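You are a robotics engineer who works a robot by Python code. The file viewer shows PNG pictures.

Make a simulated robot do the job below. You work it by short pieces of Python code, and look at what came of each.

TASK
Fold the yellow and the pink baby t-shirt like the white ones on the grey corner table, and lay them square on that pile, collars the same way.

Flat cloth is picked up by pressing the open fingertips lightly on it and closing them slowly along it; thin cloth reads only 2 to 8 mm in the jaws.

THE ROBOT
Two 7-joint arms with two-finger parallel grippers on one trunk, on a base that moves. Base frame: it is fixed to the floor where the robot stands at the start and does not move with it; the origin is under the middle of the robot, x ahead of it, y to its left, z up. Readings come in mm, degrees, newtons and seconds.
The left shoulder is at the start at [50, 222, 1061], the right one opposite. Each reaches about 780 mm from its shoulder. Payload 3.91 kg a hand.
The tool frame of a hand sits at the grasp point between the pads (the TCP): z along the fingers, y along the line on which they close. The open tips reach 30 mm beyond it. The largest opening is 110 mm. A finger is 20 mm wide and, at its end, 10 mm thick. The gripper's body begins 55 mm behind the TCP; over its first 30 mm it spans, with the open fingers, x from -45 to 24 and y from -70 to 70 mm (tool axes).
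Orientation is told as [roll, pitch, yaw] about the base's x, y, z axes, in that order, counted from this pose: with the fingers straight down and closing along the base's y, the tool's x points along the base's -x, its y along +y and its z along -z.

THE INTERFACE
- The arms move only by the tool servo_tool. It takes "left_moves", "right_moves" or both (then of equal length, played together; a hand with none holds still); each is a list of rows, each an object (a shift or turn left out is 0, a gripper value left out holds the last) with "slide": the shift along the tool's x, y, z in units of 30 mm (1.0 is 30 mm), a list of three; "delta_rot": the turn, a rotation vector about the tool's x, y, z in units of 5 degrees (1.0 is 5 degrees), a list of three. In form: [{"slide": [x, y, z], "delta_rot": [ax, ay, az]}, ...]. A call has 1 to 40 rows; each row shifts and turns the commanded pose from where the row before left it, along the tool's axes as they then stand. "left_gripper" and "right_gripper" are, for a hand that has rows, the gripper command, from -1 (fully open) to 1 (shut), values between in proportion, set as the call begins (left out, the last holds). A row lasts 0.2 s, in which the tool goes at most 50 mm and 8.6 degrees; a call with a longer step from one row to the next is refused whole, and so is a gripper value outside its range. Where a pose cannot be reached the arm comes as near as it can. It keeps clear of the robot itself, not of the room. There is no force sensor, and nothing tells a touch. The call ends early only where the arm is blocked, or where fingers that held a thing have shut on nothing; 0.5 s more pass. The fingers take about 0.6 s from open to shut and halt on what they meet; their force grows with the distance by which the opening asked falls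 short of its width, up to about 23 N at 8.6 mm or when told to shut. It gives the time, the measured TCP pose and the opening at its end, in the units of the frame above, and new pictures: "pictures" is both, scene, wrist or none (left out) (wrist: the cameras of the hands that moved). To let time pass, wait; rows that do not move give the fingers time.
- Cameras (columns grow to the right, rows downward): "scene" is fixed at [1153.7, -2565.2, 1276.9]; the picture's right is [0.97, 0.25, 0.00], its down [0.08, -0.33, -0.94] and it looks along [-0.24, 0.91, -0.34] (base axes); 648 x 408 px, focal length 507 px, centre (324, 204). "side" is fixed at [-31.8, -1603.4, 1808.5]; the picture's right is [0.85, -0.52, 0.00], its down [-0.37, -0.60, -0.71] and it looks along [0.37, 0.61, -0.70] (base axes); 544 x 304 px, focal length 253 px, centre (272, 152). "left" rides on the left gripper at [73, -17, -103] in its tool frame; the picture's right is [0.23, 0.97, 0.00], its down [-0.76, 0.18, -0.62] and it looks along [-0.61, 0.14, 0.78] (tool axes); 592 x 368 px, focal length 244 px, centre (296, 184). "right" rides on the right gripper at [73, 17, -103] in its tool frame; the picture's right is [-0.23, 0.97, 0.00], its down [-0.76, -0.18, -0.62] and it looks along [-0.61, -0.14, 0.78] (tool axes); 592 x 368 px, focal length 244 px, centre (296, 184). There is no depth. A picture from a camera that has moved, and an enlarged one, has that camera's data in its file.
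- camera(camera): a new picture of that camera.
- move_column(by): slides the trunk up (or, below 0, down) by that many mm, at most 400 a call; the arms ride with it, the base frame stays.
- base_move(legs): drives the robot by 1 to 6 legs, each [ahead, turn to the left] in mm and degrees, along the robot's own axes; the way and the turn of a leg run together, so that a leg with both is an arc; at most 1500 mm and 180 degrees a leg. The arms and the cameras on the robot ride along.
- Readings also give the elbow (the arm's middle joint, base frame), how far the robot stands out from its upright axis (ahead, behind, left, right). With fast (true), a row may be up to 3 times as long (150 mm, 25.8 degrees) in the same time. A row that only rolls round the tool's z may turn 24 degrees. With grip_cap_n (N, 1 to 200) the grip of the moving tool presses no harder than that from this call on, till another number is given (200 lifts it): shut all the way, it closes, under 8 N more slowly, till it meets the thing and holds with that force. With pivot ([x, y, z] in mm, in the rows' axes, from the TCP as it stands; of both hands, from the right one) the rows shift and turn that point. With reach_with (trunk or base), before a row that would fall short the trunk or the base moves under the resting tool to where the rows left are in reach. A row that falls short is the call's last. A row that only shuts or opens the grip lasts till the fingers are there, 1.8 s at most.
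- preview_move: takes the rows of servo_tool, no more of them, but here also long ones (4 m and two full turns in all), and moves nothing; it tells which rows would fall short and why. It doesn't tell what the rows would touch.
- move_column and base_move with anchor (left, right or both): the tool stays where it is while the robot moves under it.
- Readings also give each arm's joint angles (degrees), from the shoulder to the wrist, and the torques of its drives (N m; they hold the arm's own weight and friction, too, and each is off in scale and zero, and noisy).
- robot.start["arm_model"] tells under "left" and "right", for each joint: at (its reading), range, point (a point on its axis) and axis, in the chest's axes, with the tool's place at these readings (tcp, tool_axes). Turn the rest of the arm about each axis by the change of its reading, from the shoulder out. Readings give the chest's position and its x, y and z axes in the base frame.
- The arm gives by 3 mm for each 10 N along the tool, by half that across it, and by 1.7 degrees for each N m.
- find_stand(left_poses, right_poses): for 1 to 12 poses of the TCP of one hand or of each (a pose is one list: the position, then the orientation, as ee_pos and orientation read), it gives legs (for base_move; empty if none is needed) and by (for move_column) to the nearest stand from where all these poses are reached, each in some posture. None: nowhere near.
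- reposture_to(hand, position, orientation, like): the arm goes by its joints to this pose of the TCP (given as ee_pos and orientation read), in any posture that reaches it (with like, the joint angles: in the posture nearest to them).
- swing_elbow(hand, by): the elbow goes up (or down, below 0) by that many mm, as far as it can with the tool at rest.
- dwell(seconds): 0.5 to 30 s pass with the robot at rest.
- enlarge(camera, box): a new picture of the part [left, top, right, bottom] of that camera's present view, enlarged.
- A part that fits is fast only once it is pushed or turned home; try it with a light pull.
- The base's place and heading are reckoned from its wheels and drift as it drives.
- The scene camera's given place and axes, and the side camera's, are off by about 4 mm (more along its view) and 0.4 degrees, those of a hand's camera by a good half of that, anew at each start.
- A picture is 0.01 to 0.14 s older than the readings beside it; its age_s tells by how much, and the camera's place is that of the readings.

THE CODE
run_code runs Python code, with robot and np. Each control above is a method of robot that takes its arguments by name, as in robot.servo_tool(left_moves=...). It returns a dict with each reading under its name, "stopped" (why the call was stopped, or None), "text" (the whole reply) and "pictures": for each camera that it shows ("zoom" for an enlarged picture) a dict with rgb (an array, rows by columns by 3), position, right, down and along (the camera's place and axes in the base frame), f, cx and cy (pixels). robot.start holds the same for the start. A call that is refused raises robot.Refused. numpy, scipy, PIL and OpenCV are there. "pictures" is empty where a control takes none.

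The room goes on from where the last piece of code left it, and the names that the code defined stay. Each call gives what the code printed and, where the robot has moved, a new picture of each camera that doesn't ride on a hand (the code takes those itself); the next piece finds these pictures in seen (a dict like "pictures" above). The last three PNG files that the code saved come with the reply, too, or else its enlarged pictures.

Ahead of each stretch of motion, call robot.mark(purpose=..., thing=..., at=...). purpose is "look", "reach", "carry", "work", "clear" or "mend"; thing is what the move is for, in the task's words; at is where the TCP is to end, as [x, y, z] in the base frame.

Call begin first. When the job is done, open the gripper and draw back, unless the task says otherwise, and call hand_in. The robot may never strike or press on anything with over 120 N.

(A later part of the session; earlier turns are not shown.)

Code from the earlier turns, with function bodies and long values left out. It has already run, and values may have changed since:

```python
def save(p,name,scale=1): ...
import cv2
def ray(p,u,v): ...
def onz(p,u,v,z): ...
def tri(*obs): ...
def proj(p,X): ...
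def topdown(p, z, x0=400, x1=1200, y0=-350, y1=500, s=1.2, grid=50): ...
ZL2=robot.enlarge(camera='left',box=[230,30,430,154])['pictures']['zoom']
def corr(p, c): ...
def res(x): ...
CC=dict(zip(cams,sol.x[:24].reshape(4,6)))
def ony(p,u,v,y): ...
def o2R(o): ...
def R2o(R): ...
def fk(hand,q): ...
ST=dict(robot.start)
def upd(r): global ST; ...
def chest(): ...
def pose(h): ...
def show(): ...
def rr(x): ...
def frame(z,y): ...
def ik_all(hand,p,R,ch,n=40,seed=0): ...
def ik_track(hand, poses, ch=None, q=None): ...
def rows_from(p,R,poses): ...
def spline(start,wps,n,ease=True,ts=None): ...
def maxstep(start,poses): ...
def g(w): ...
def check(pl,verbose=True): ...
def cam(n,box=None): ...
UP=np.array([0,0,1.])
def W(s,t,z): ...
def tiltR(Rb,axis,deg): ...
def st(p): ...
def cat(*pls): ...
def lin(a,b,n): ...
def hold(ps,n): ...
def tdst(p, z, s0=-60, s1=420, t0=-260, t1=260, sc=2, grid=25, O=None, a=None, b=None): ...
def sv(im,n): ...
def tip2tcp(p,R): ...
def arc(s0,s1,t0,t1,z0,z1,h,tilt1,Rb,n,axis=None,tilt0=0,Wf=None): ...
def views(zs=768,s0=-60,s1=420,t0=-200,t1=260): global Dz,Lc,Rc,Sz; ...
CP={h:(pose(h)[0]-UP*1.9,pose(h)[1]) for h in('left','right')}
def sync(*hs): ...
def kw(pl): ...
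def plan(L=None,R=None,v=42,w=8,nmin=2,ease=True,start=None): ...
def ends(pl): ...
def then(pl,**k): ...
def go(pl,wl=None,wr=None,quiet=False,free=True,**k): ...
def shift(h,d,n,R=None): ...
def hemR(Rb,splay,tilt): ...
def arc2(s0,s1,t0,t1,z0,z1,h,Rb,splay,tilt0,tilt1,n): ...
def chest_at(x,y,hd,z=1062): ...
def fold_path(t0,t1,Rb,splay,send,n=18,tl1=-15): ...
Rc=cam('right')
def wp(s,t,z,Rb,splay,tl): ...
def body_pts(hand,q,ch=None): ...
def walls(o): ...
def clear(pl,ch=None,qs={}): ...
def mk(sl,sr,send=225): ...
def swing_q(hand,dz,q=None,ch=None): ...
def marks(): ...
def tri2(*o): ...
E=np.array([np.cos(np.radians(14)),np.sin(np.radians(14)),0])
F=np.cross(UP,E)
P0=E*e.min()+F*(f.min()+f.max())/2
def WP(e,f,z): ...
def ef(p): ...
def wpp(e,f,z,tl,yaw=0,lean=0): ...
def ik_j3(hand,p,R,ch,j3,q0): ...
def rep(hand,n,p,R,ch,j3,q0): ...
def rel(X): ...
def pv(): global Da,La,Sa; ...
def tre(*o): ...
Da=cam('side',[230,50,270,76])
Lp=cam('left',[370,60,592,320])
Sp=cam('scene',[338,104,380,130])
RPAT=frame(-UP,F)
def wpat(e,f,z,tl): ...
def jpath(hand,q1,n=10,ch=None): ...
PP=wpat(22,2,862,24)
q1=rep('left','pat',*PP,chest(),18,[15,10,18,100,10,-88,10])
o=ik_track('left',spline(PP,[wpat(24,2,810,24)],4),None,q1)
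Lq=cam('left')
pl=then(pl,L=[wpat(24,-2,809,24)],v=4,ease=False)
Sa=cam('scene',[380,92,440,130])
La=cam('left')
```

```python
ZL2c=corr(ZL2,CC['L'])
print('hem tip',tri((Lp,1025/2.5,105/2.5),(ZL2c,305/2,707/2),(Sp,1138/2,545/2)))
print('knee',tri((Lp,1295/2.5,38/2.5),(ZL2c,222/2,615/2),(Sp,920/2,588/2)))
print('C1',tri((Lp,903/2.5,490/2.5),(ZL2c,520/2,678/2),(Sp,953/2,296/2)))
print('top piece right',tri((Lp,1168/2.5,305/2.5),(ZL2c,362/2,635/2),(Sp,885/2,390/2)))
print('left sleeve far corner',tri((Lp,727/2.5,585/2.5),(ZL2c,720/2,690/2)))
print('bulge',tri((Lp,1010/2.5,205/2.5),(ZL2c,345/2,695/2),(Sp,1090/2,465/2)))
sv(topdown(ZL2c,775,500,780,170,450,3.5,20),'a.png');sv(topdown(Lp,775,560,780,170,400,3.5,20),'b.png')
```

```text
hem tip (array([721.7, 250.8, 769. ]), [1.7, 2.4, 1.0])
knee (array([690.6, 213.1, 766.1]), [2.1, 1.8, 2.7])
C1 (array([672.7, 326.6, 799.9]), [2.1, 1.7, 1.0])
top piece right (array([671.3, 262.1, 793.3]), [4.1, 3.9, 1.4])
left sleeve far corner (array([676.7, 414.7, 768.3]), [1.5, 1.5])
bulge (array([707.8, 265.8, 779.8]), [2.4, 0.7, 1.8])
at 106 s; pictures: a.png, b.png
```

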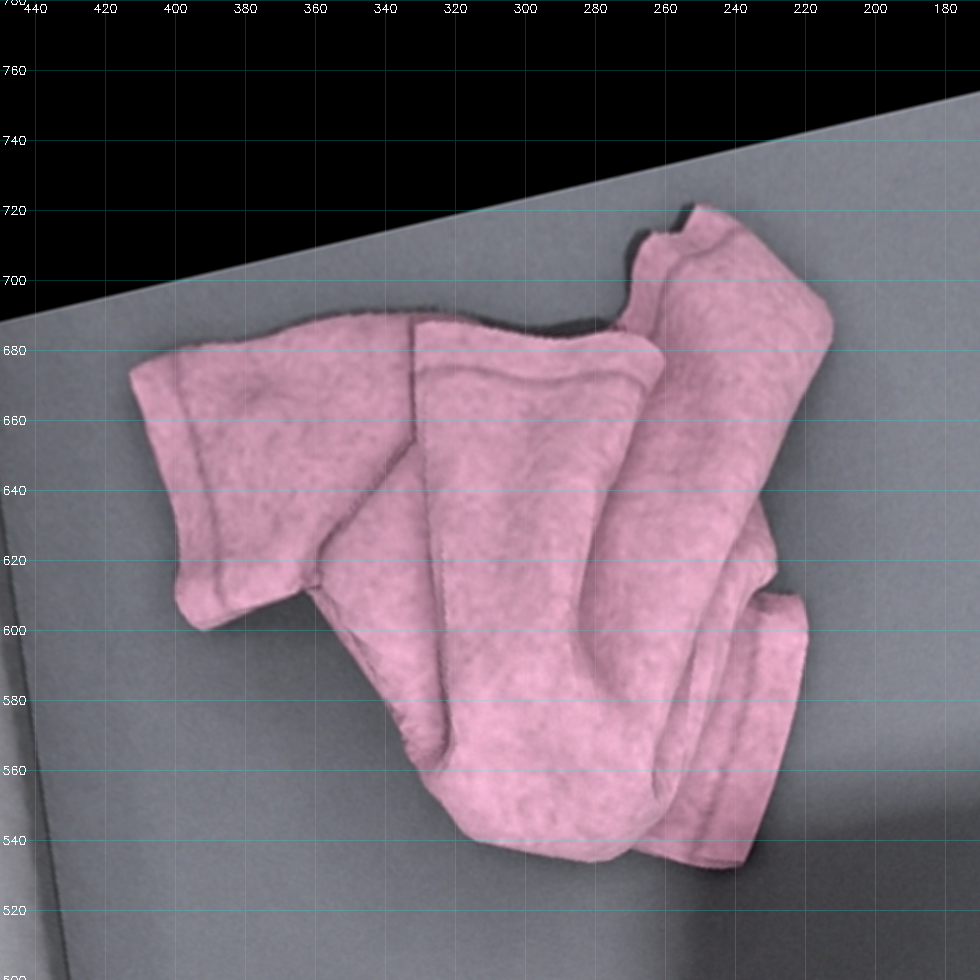

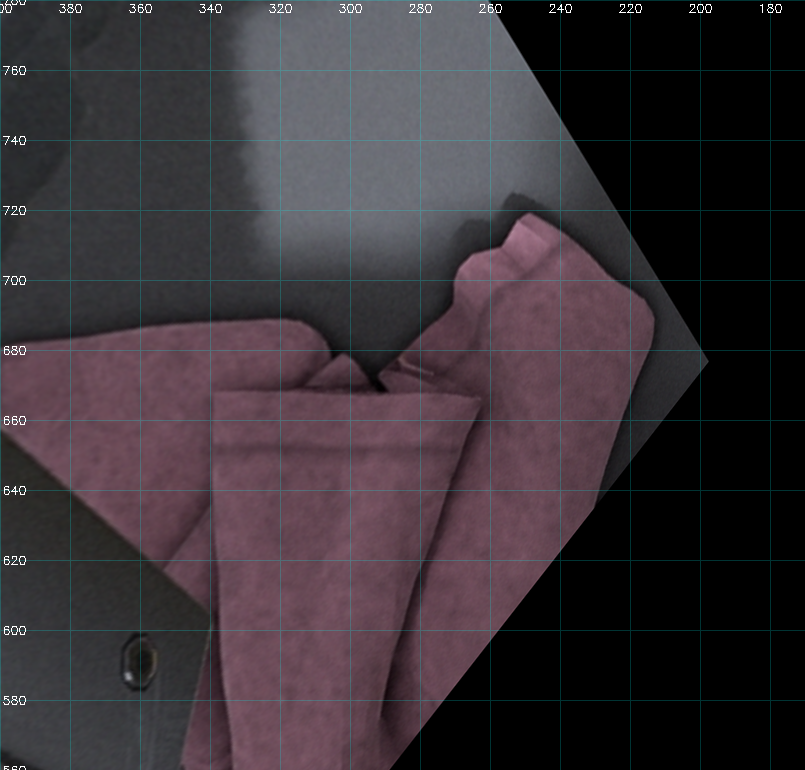

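```python
sv(cv2.resize(Rc['rgb'][125:265,20:210],None,fx=7,fy=7,interpolation=cv2.INTER_CUBIC),'a.png')
print(proj(Rc,[721.7,250.8,769]),proj(Rc,[672.7,326.6,799.9]))
Rn=cam('right');save(Rn,'b.png',1.5)
```

```text
[118.88928476 136.92820677] [ 70.49069887 187.11704504]
at 106 s; pictures: a.png, b.png
```

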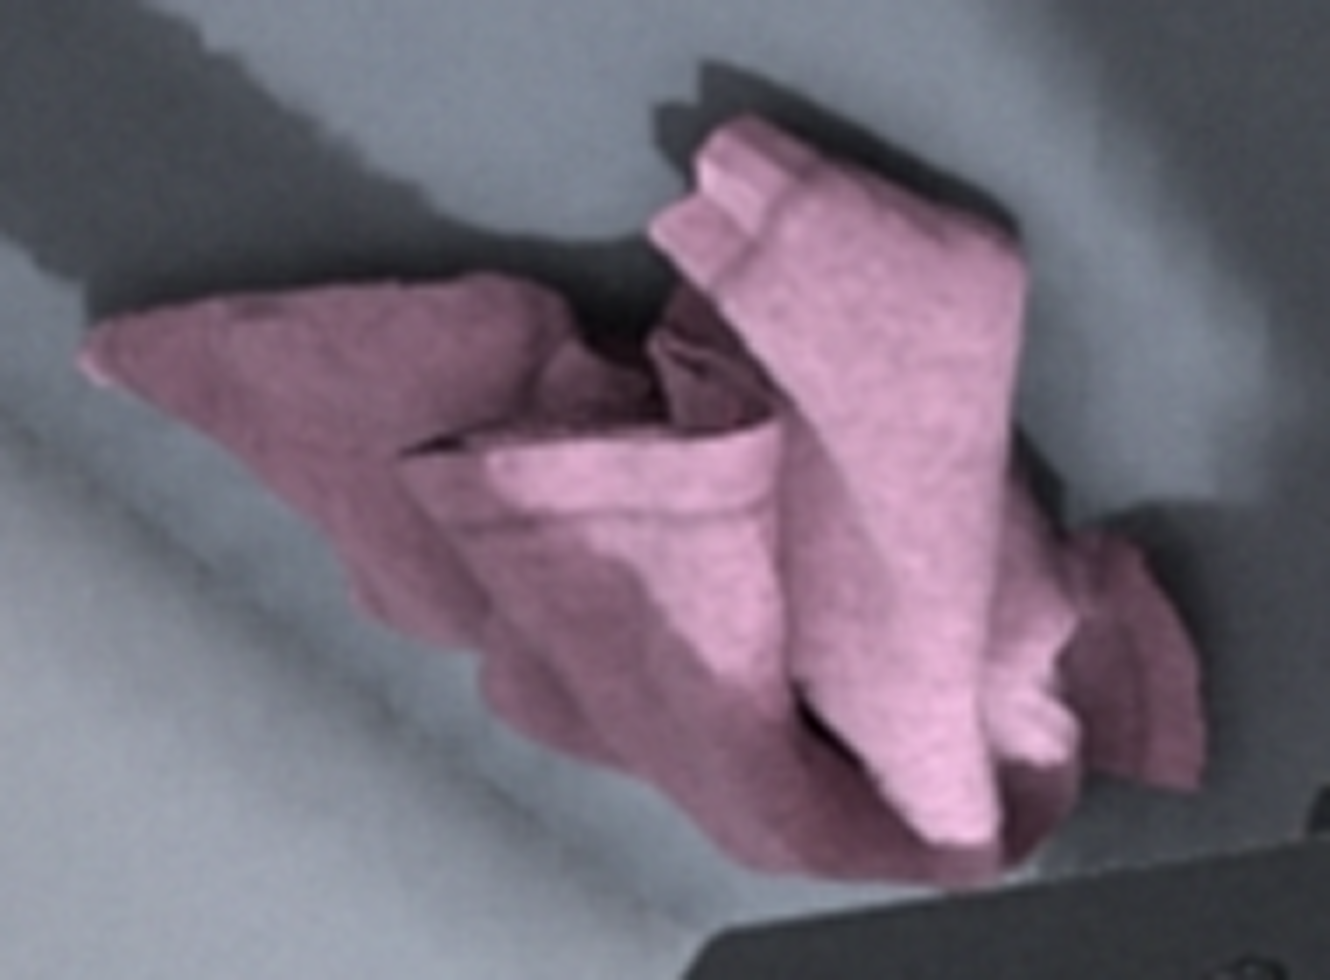

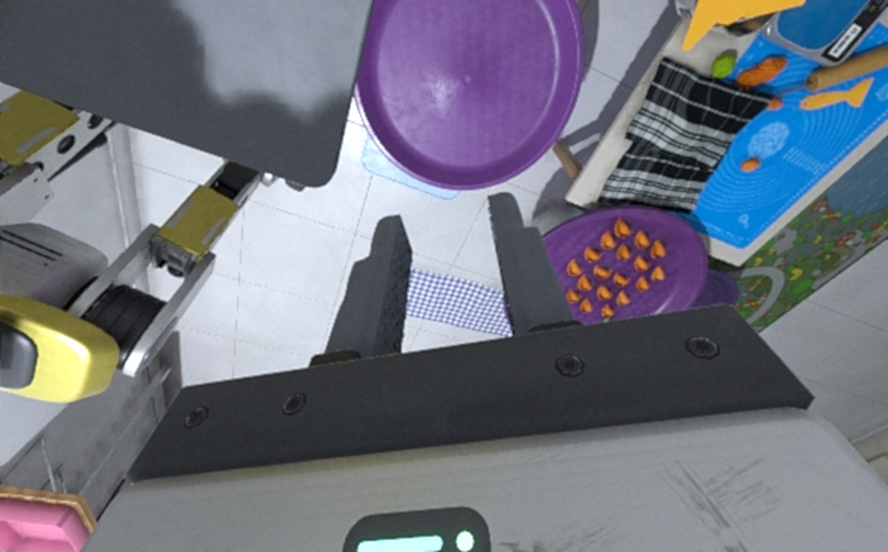

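```python
d_=np.array([0.63,0.777,0]);h_=np.array([-0.777,0.63,0])
G2=np.array([721.7,250.8,0])+12*h_-11*d_
RG=frame(-UP,d_);print(G2,R2o(RG))
def tp(p,R): return (tip2tcp(p,R),R)
RG1=tiltR(RG,h_,-4);print(RG1[:,1])
pl=plan(L=[wpat(22,-2,845,24),tp(np.array([780,290,872]),tiltR(tiltR(RPAT,F,-16),UP,-15)),tp(G2+UP*815,RG1)],v=30)
check(pl);clear(pl)
for x in ik_track('left',pl['left']): print(x[0].round(),x[1].round())
```

```text
[705.446 249.813   0.   ] [  0.          0.        -39.0355129]
[0.62826779 0.77486361 0.06975647]
rows 11 every row is in reach
left end q [   8.   29.   -6.  114.   29. -114.  -15.] elbow [451. 346. 926.] max elbow y 346.0 min elbow z 911.0 err 0.0
arm gap 324.0 at 0 left/far wall [ 21. 205.] table 89.0
[ 18.  11.  17.  99.   4. -95.   4.] [491. 262. 911.]
[  19.   12.   17.  101.    5. -100.    3.] [499. 266. 916.]
[  20.   13.   17.  105.    8. -107.    0.] [502. 270. 918.]
[  18.   13.   16.  108.   10. -112.   -2.] [496. 271. 915.]
[  16.   14.   14.  112.   13. -115.   -4.] [484. 276. 912.]
[  12.   21.    7.  114.   22. -115.   -1.] [470. 312. 917.]
[  11.   25.    3.  115.   26. -115.   -2.] [463. 328. 921.]
[   9.   26.    0.  115.   27. -115.   -6.] [458. 336. 923.]
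[   9.   27.   -2.  115.   28. -115.   -9.] [454. 340. 924.]
[   8.   28.   -5.  114.   29. -115.  -12.] [452. 344. 925.]
[   8.   29.   -6.  114.   29. -114.  -15.] [451. 346. 926.]
at 106 s; pictures: scene, side
```

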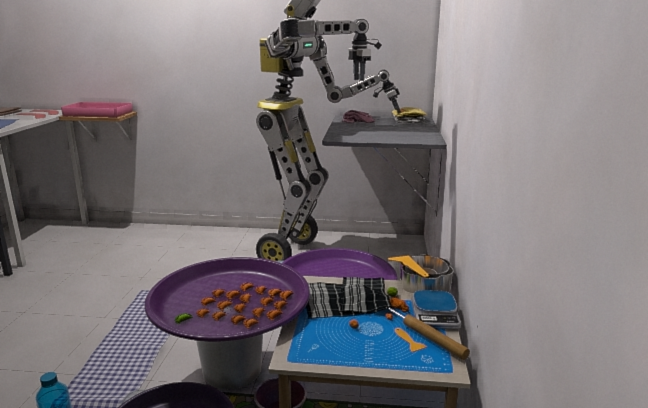

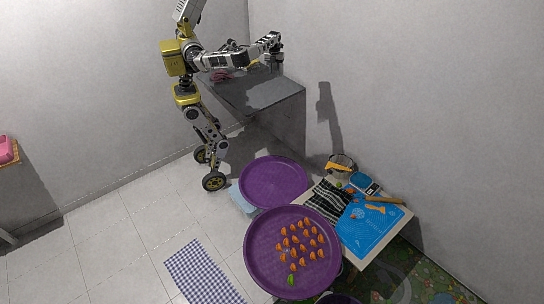

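```python
robot.mark(purpose='clear',thing='folded yellow t-shirt',at=(pose('left')[0]+UP*55).round().tolist())
upd(robot.move_column(by=55));sync();print(ST['chest position'],pose('left')[0],ST['stopped'],ST['trunk travel left (down, up)'])
RG1=tiltR(tiltR(RG,h_,3),d_,0);print(RG1[:,1],RG1[:,2])
pl=plan(L=[tp(np.array([770,290,868]),tiltR(tiltR(RPAT,F,-15),UP,-18)),tp(G2+UP*805,RG1)],v=30)
check(pl);clear(pl)
for x in ik_track('left',pl['left']): print(x[0].round(),x[1].round())
Sa=cam('scene',[380,92,440,130]);save(Sa,'a.png',2)
```

```text
[297.8, 0.0, 1237.3] [824.8 325.  890. ] None [-479.0, 3.0]
[ 0.62893884  0.77569123 -0.05233596] [-0.03296129 -0.04065225 -0.99862953]
rows 10 every row is in reach
left end q [   5.   17.    3.  102.   21. -109.  -29.] elbow [435. 296. 956.] max elbow y 296.0 min elbow z 954.0 err 0.0
arm gap 324.0 at 0 left/far wall [ 68. 215.] table 114.0
[ 15.  11.  17.  99.   5. -93.   2.] [478. 261. 960.]
[ 13.  11.  17. 102.   7. -97.  -1.] [470. 264. 958.]
[  12.   12.   16.  105.   10. -101.   -4.] [463. 268. 957.]
[  10.   12.   15.  107.   12. -104.   -7.] [455. 271. 955.]
[   8.   13.   14.  108.   15. -107.  -11.] [448. 277. 954.]
[   7.   14.   11.  108.   17. -109.  -15.] [443. 283. 954.]
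[   6.   15.    9.  107.   18. -109.  -20.] [439. 288. 955.]
[   6.   16.    7.  105.   20. -109.  -24.] [436. 292. 955.]
[   5.   17.    4.  103.   20. -109.  -27.] [435. 294. 956.]
[   5.   17.    3.  102.   21. -109.  -29.] [435. 296. 956.]
at 108 s; pictures: scene, side, a.png
```

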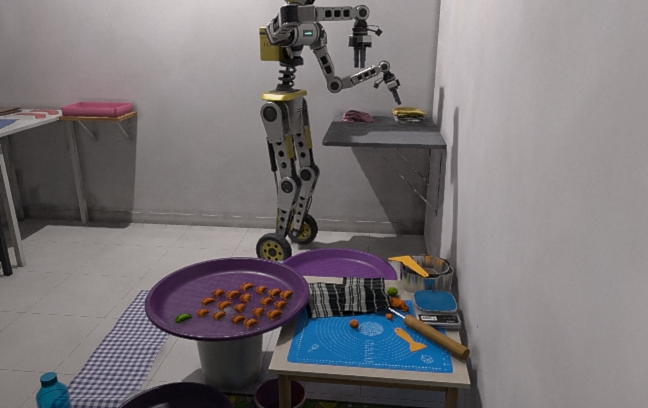

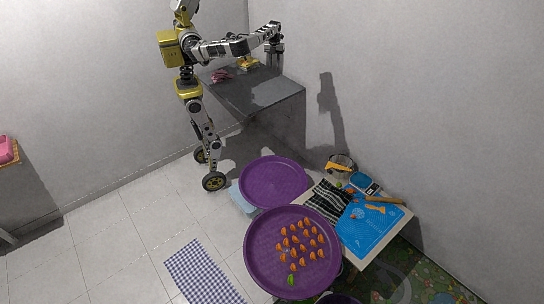

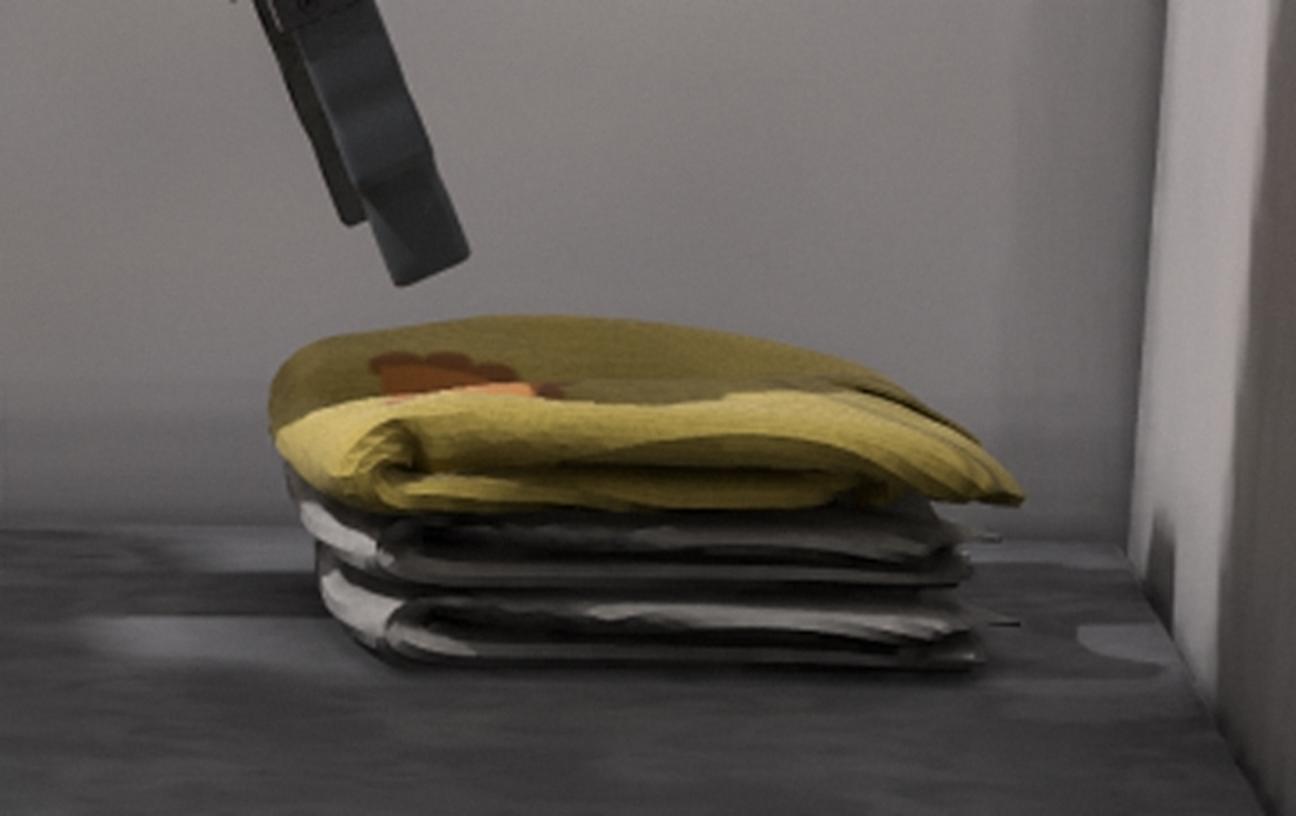

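```python
robot.mark(purpose='reach',thing='pink t-shirt, hem corner',at=(G2+UP*792).round().tolist())
go(pl,wl=42)
La=cam('left');Lz=cam('left',[190,30,430,200]);save(La,'a.png',2);save(Lz,'b.png',2);save(cam('side',[230,52,264,74]),'c.png',2)
```

```text
left [705.8 251.8 835.9] [-3.0, 0.0, -39.3] w 41.4 off [-0.6  0.8  0.9] [ 0.   0.  -0.3] elbow [434.0, 299.0, 957.0] q [5.0, 18.0, 2.4, 102.3, 21.3, -108.9, -29.0]
t 110.1 chest [297.6, 0.1, 1237.3]
at 110 s; pictures: scene, side, a.png, b.png, c.png
```

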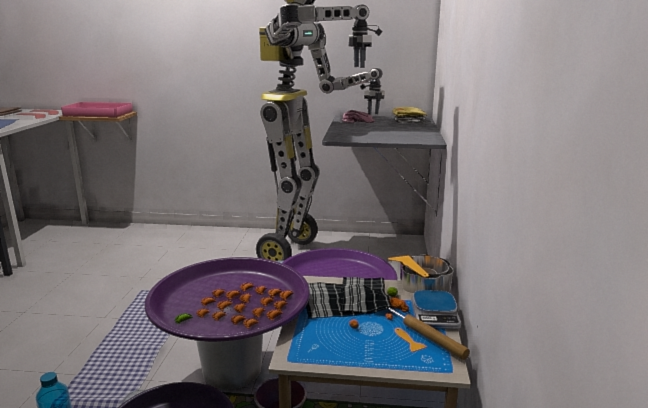

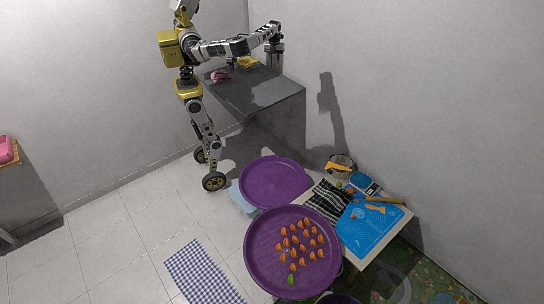

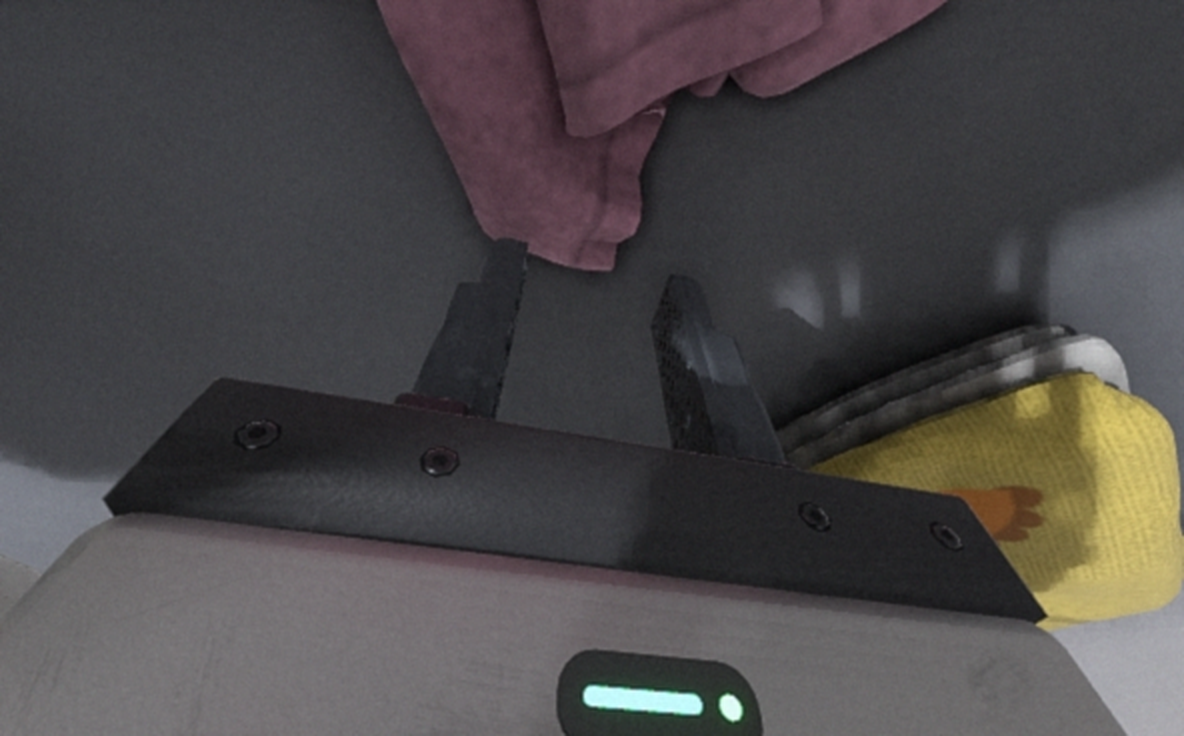

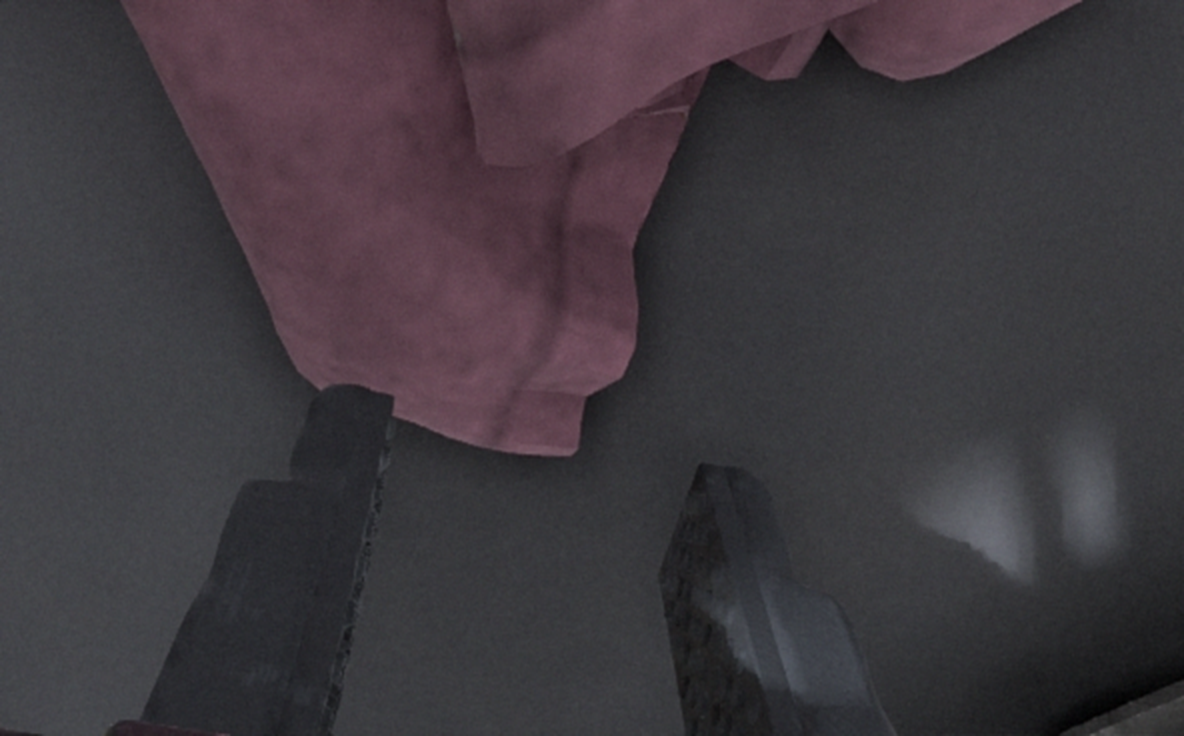

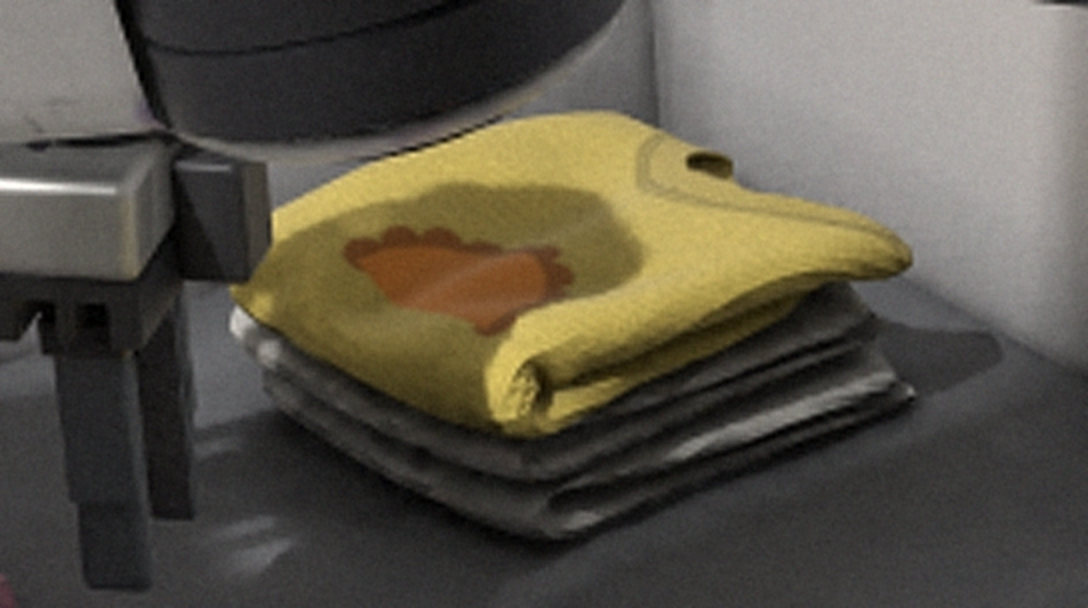

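```python
print(tri((Lz,577/2,455/2),(ZL2c,305/2,707/2),(Lp,1025/2.5,105/2.5)),onz(Lz,577/2,455/2,768))
pl=plan(L=[tp(G2+UP*771,RG1)],v=14);pl=then(pl,L=[tp(G2+UP*761,RG1)],v=5,ease=False)
go(pl,free=False)
pl={'left':hold(lin(CP['left'],tp(G2-d_*15+UP*760.3,tiltR(RG,h_,5)),12),1)}
go(pl,wl=0,grip_cap_n=7,free=False)
Lz=cam('left',[190,30,430,200]);save(Lz,'a.png',2);save(cam('scene',[338,100,390,132]),'b.png',2)
```

```text
(array([719.5, 250.3, 774.3]), [1.4, 1.8, 1.2]) [720.8428715  248.94957332 768.        ]
left [706.5 250.8 792. ] [-3.0, -0.1, -39.2] w 41.6 off [ 0.1 -0.2  1. ] [-0.1 -0.1 -0.2] elbow [428.0, 295.0, 955.0] q [3.7, 17.1, 1.0, 95.3, 19.9, -100.5, -30.2]
t 111.8 chest [297.3, -0.1, 1237.4]
left [698.4 240.3 792.4] [-4.9, -0.5, -39.1] w 4.8 off [0.8 0.1 2.2] [-0.2 -0.5 -0.1] elbow [423.0, 292.0, 953.0] q [2.9, 16.3, 1.1, 96.6, 21.0, -101.5, -29.7]
t 114.5 chest [297.3, 0.0, 1237.3]
at 115 s; pictures: scene, side, a.png, b.png
```

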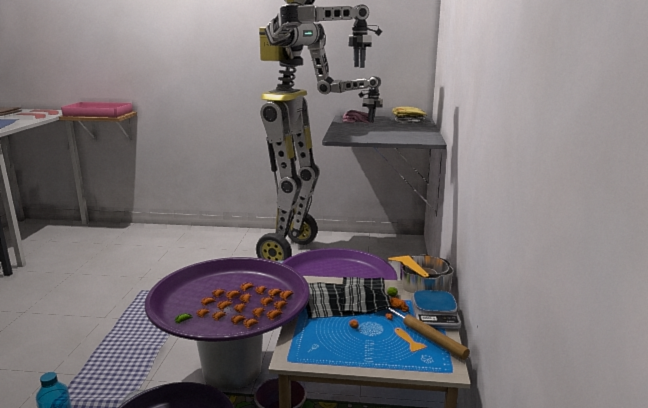

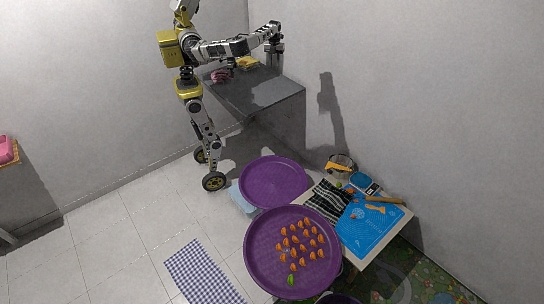

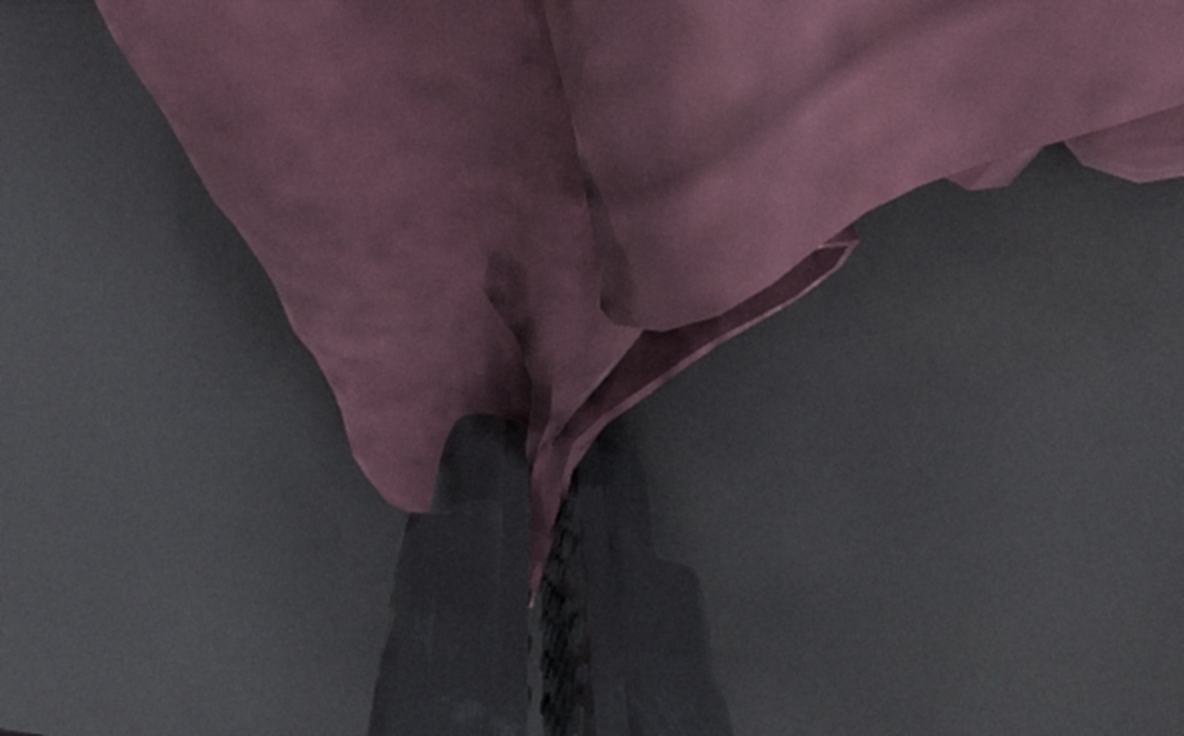

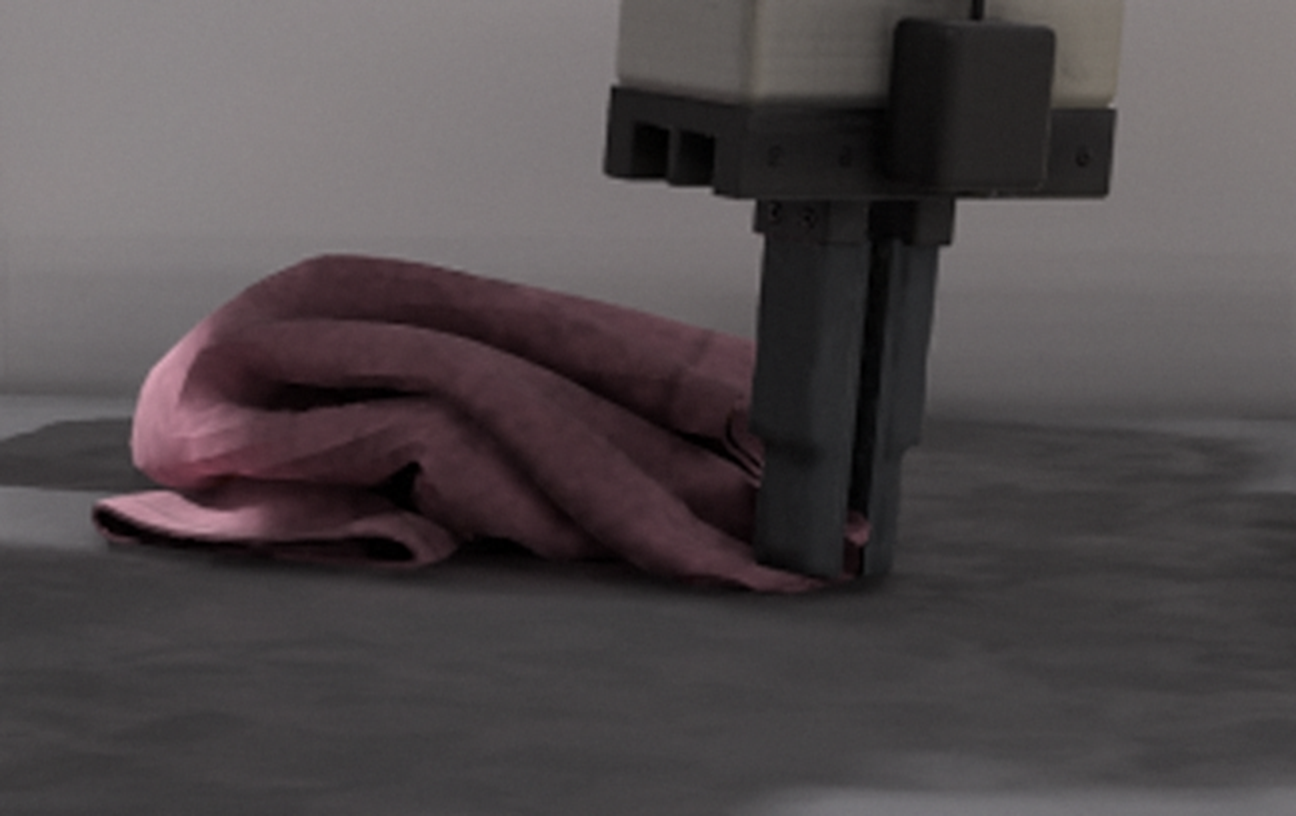

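```python
def ori(yaw,fwd=0,left=0):
    # fingers down with this yaw, then tipped forward / to the left (base axes)
    R=o2R([0,0,yaw]);return tiltR(tiltR(R,[0,1,0],-fwd),[1,0,0],left)
pl=plan(L=[tp(np.array([705,215,815.]),ori(-40,5)),tp(np.array([720,110,920.]),ori(-48,12)),tp(np.array([725,20,1060.]),ori(-58,15)),tp(np.array([725,0,1190.]),ori(-65,20))],v=36)
check(pl);clear(pl)
for x in ik_track('left',pl['left']): print(x[0].round(),x[1].round(),np.round(walls(body_pts('left',x[0]))))
```

```text
rows 19 every row is in reach
left end q [  96.   21.  -65.  107.   83. -115.   24.] elbow [ 669.  262. 1277.] max elbow y 314.0 min elbow z 951.0 err 0.0
arm gap 254.0 at 16 left/far wall [ 66. 293.] table 81.0
[   3.   16.    0.   99.   20. -102.  -28.] [421. 291. 952.] [ 72. 293.]
[   2.   16.   -0.  103.   18. -104.  -27.] [419. 290. 952.] [ 72. 296.]
[   2.   16.   -2.  107.   16. -105.  -25.] [418. 288. 951.] [ 74. 298.]
[   3.   15.   -3.  111.   15. -107.  -24.] [421. 284. 951.] [ 78. 301.]
[   5.   14.   -6.  114.   14. -110.  -23.] [430. 277. 951.] [ 86. 301.]
[   7.   13.   -9.  116.   12. -113.  -22.] [442. 267. 951.] [ 98. 303.]
[  12.   16.  -16.  118.   16. -115.  -15.] [465. 280. 960.] [ 89. 305.]
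[  20.   23.  -27.  119.   26. -115.   -2.] [503. 305. 983.] [ 70. 307.]
[  30.   27.  -38.  119.   34. -115.    8.] [ 544.  314. 1011.] [ 66. 309.]
[  41.   28.  -46.  119.   42. -115.   15.] [ 581.  313. 1043.] [ 73. 311.]
[  51.   27.  -53.  118.   49. -115.   20.] [ 611.  305. 1076.] [ 85. 313.]
[  60.   26.  -57.  116.   56. -115.   24.] [ 633.  295. 1108.] [ 98. 315.]
[  67.   25.  -60.  115.   62. -115.   26.] [ 649.  285. 1139.] [110. 317.]
[  74.   23.  -62.  114.   67. -115.   27.] [ 660.  277. 1169.] [119. 319.]
[  80.   23.  -63.  112.   71. -115.   27.] [ 667.  272. 1196.] [126. 321.]
[  85.   22.  -64.  111.   75. -115.   27.] [ 670.  268. 1222.] [130. 323.]
[  90.   21.  -65.  110.   78. -115.   26.] [ 671.  265. 1244.] [133. 323.]
[  93.   21.  -65.  108.   81. -115.   25.] [ 670.  263. 1262.] [135. 324.]
[  96.   21.  -65.  107.   83. -115.   24.] [ 669.  262. 1277.] [136. 326.]
at 115 s; pictures: scene, side
```

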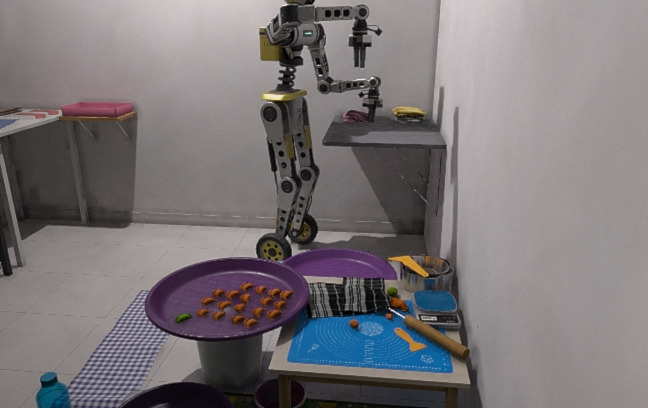

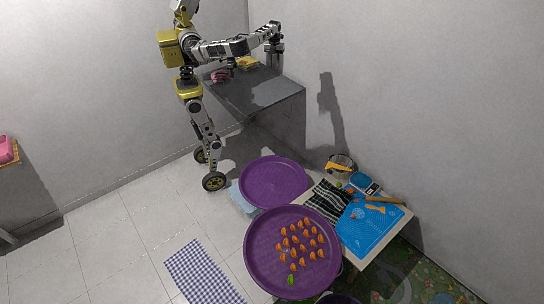

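```python
robot.mark(purpose='carry',thing='pink t-shirt, lift it to spread it',at=pl['left'][-1][0].round().tolist())
go(pl,grip_cap_n=200)
def hv():
    global Sa,Da,La
    Sa=cam('scene',[310,25,430,145]);Da=cam('side',[205,5,305,105]);La=cam('left')
    sv(cv2.resize(Sa['rgb'][:,124:524],None,fx=2.5,fy=2.5,interpolation=cv2.INTER_CUBIC),'a.png');save(Da,'b.png',2.5);save(La,'c.png',2)
hv()
```

```text
left [7.147e+02 7.000e-01 1.219e+03] [18.0, -8.4, -66.2] w 4.1 off [-0.   0.7  0.8] [-0.2  0.2  0.1] elbow [661.0, 275.0, 1307.0] q [103.2, 23.2, -72.9, 106.8, 88.1, -108.0, 24.9]
t 118.8 chest [297.8, 0.1, 1236.6]
at 119 s; pictures: scene, side, a.png, b.png, c.png
```

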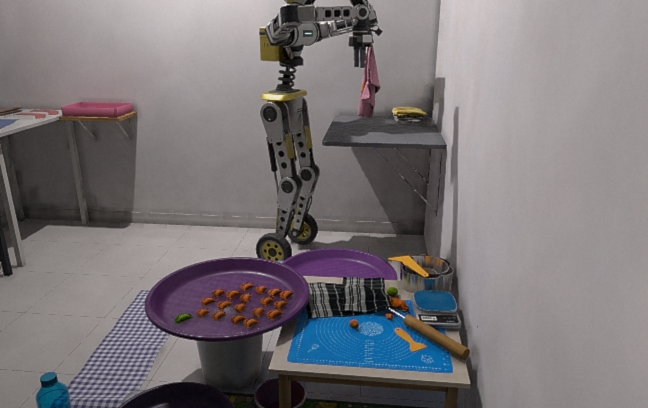

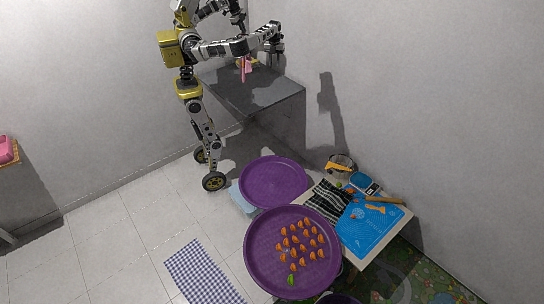

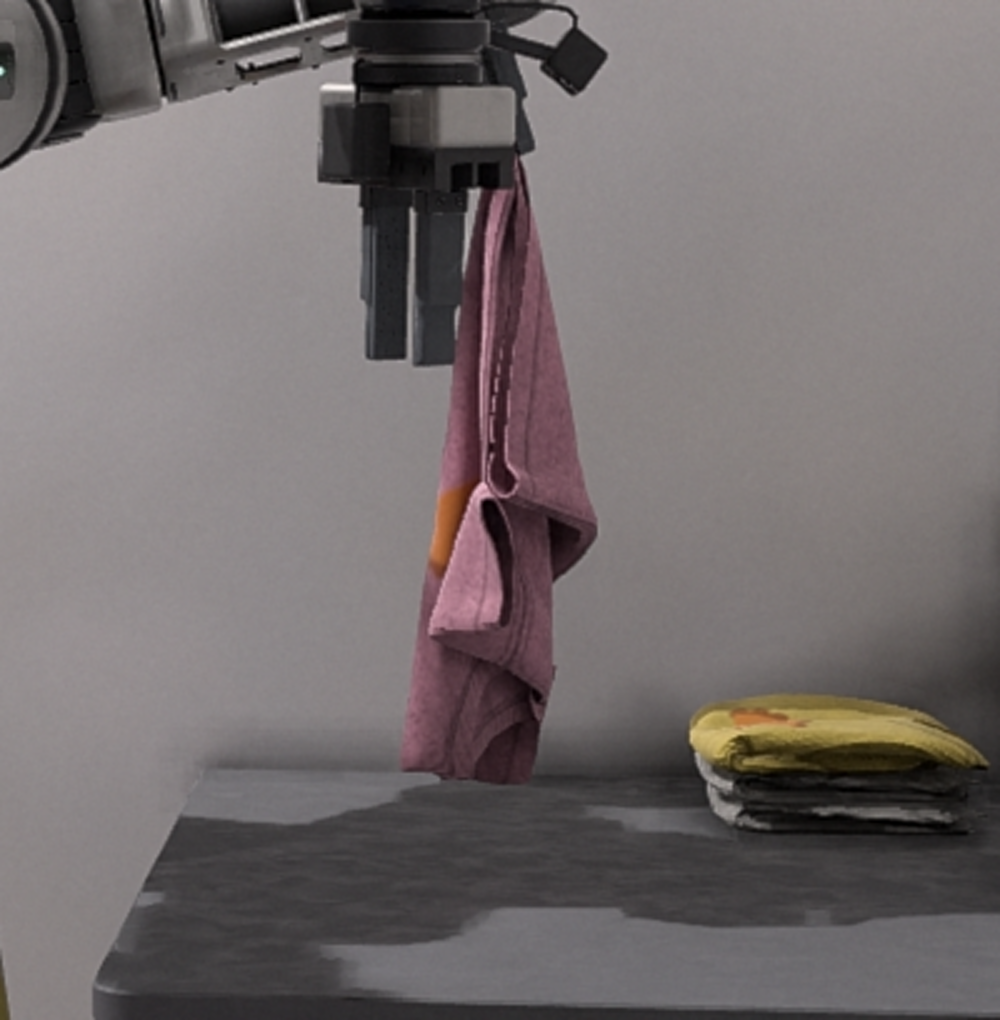

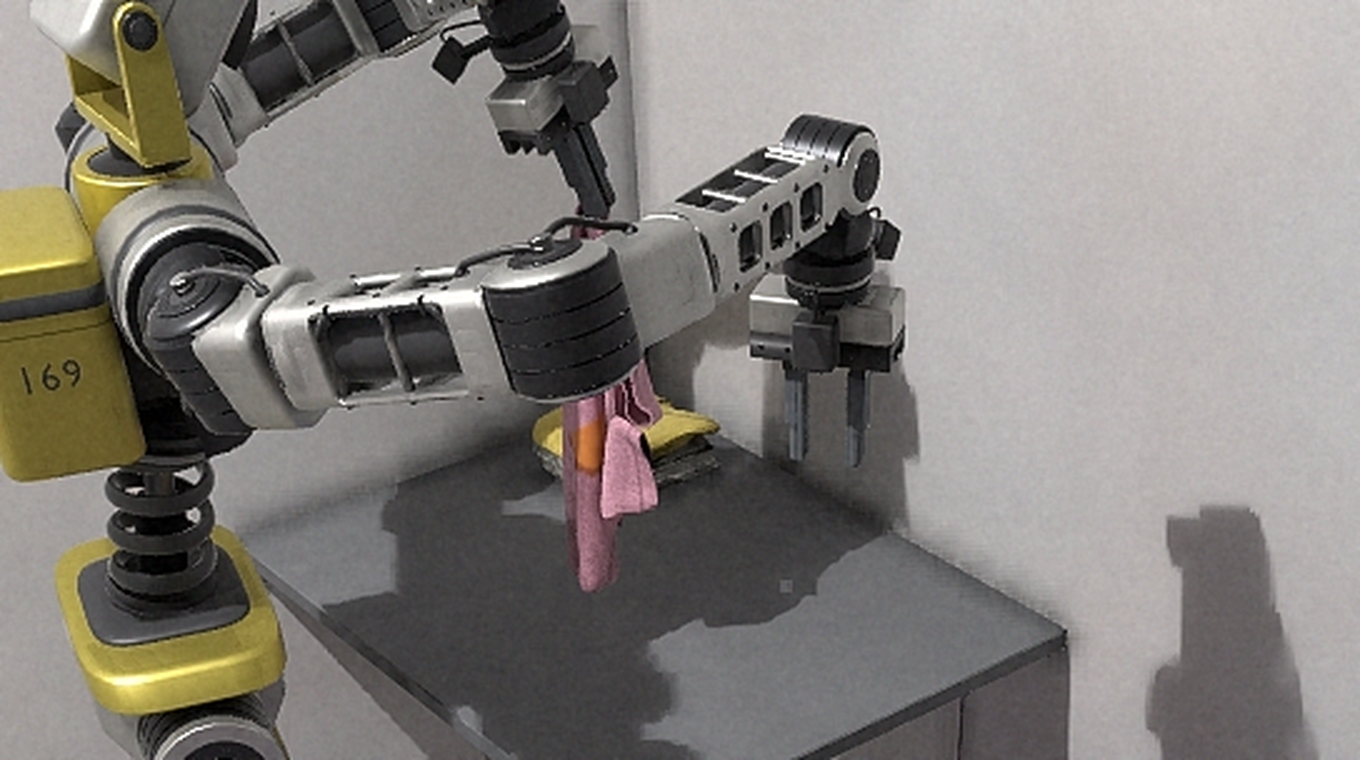

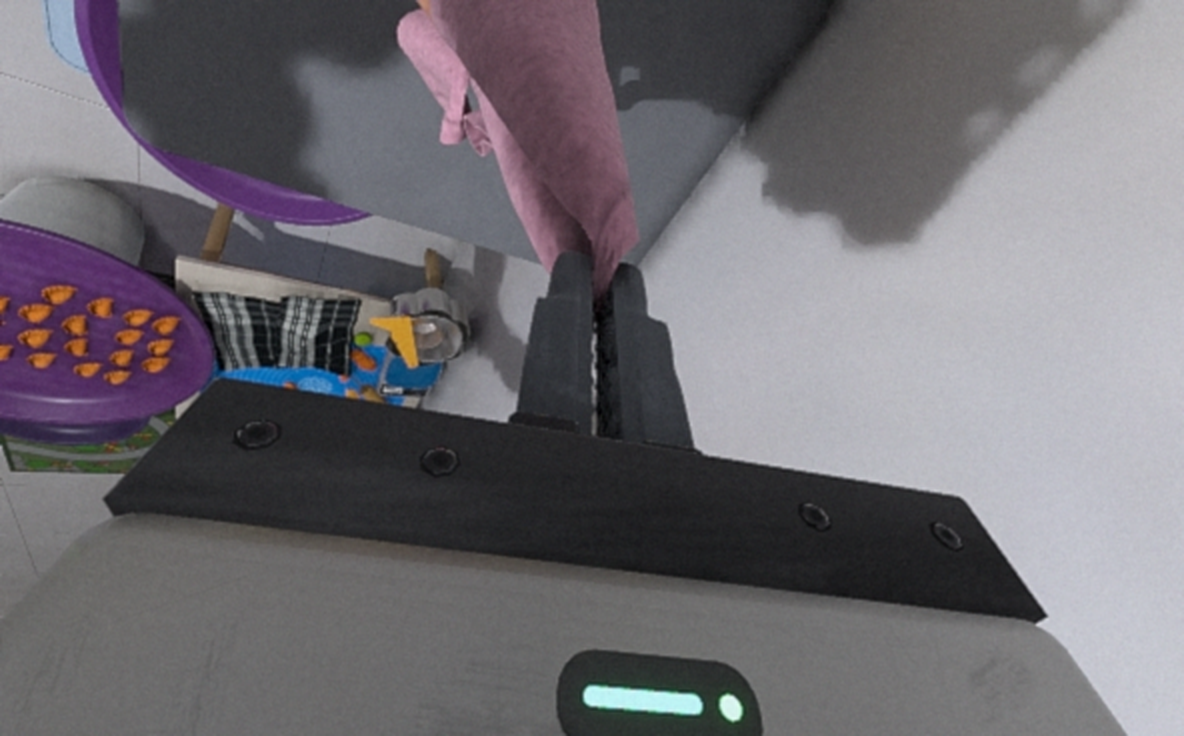

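```python
S1_=cam('scene',[352,42,392,85]);S2_=cam('scene',[352,72,392,120]);D1_=cam('side',[236,52,260,86])
sv(cv2.resize(S1_['rgb'][:,150:500],None,fx=2.6,fy=2.6,interpolation=cv2.INTER_CUBIC),'a.png')
sv(cv2.resize(S2_['rgb'][:,150:500],None,fx=2.6,fy=2.6,interpolation=cv2.INTER_CUBIC),'b.png')
sv(cv2.resize(D1_['rgb'][:,150:400],None,fx=3.2,fy=3.2,interpolation=cv2.INTER_CUBIC),'c.png')
```

```text
at 122 s; pictures: a.png, b.png, c.png
```

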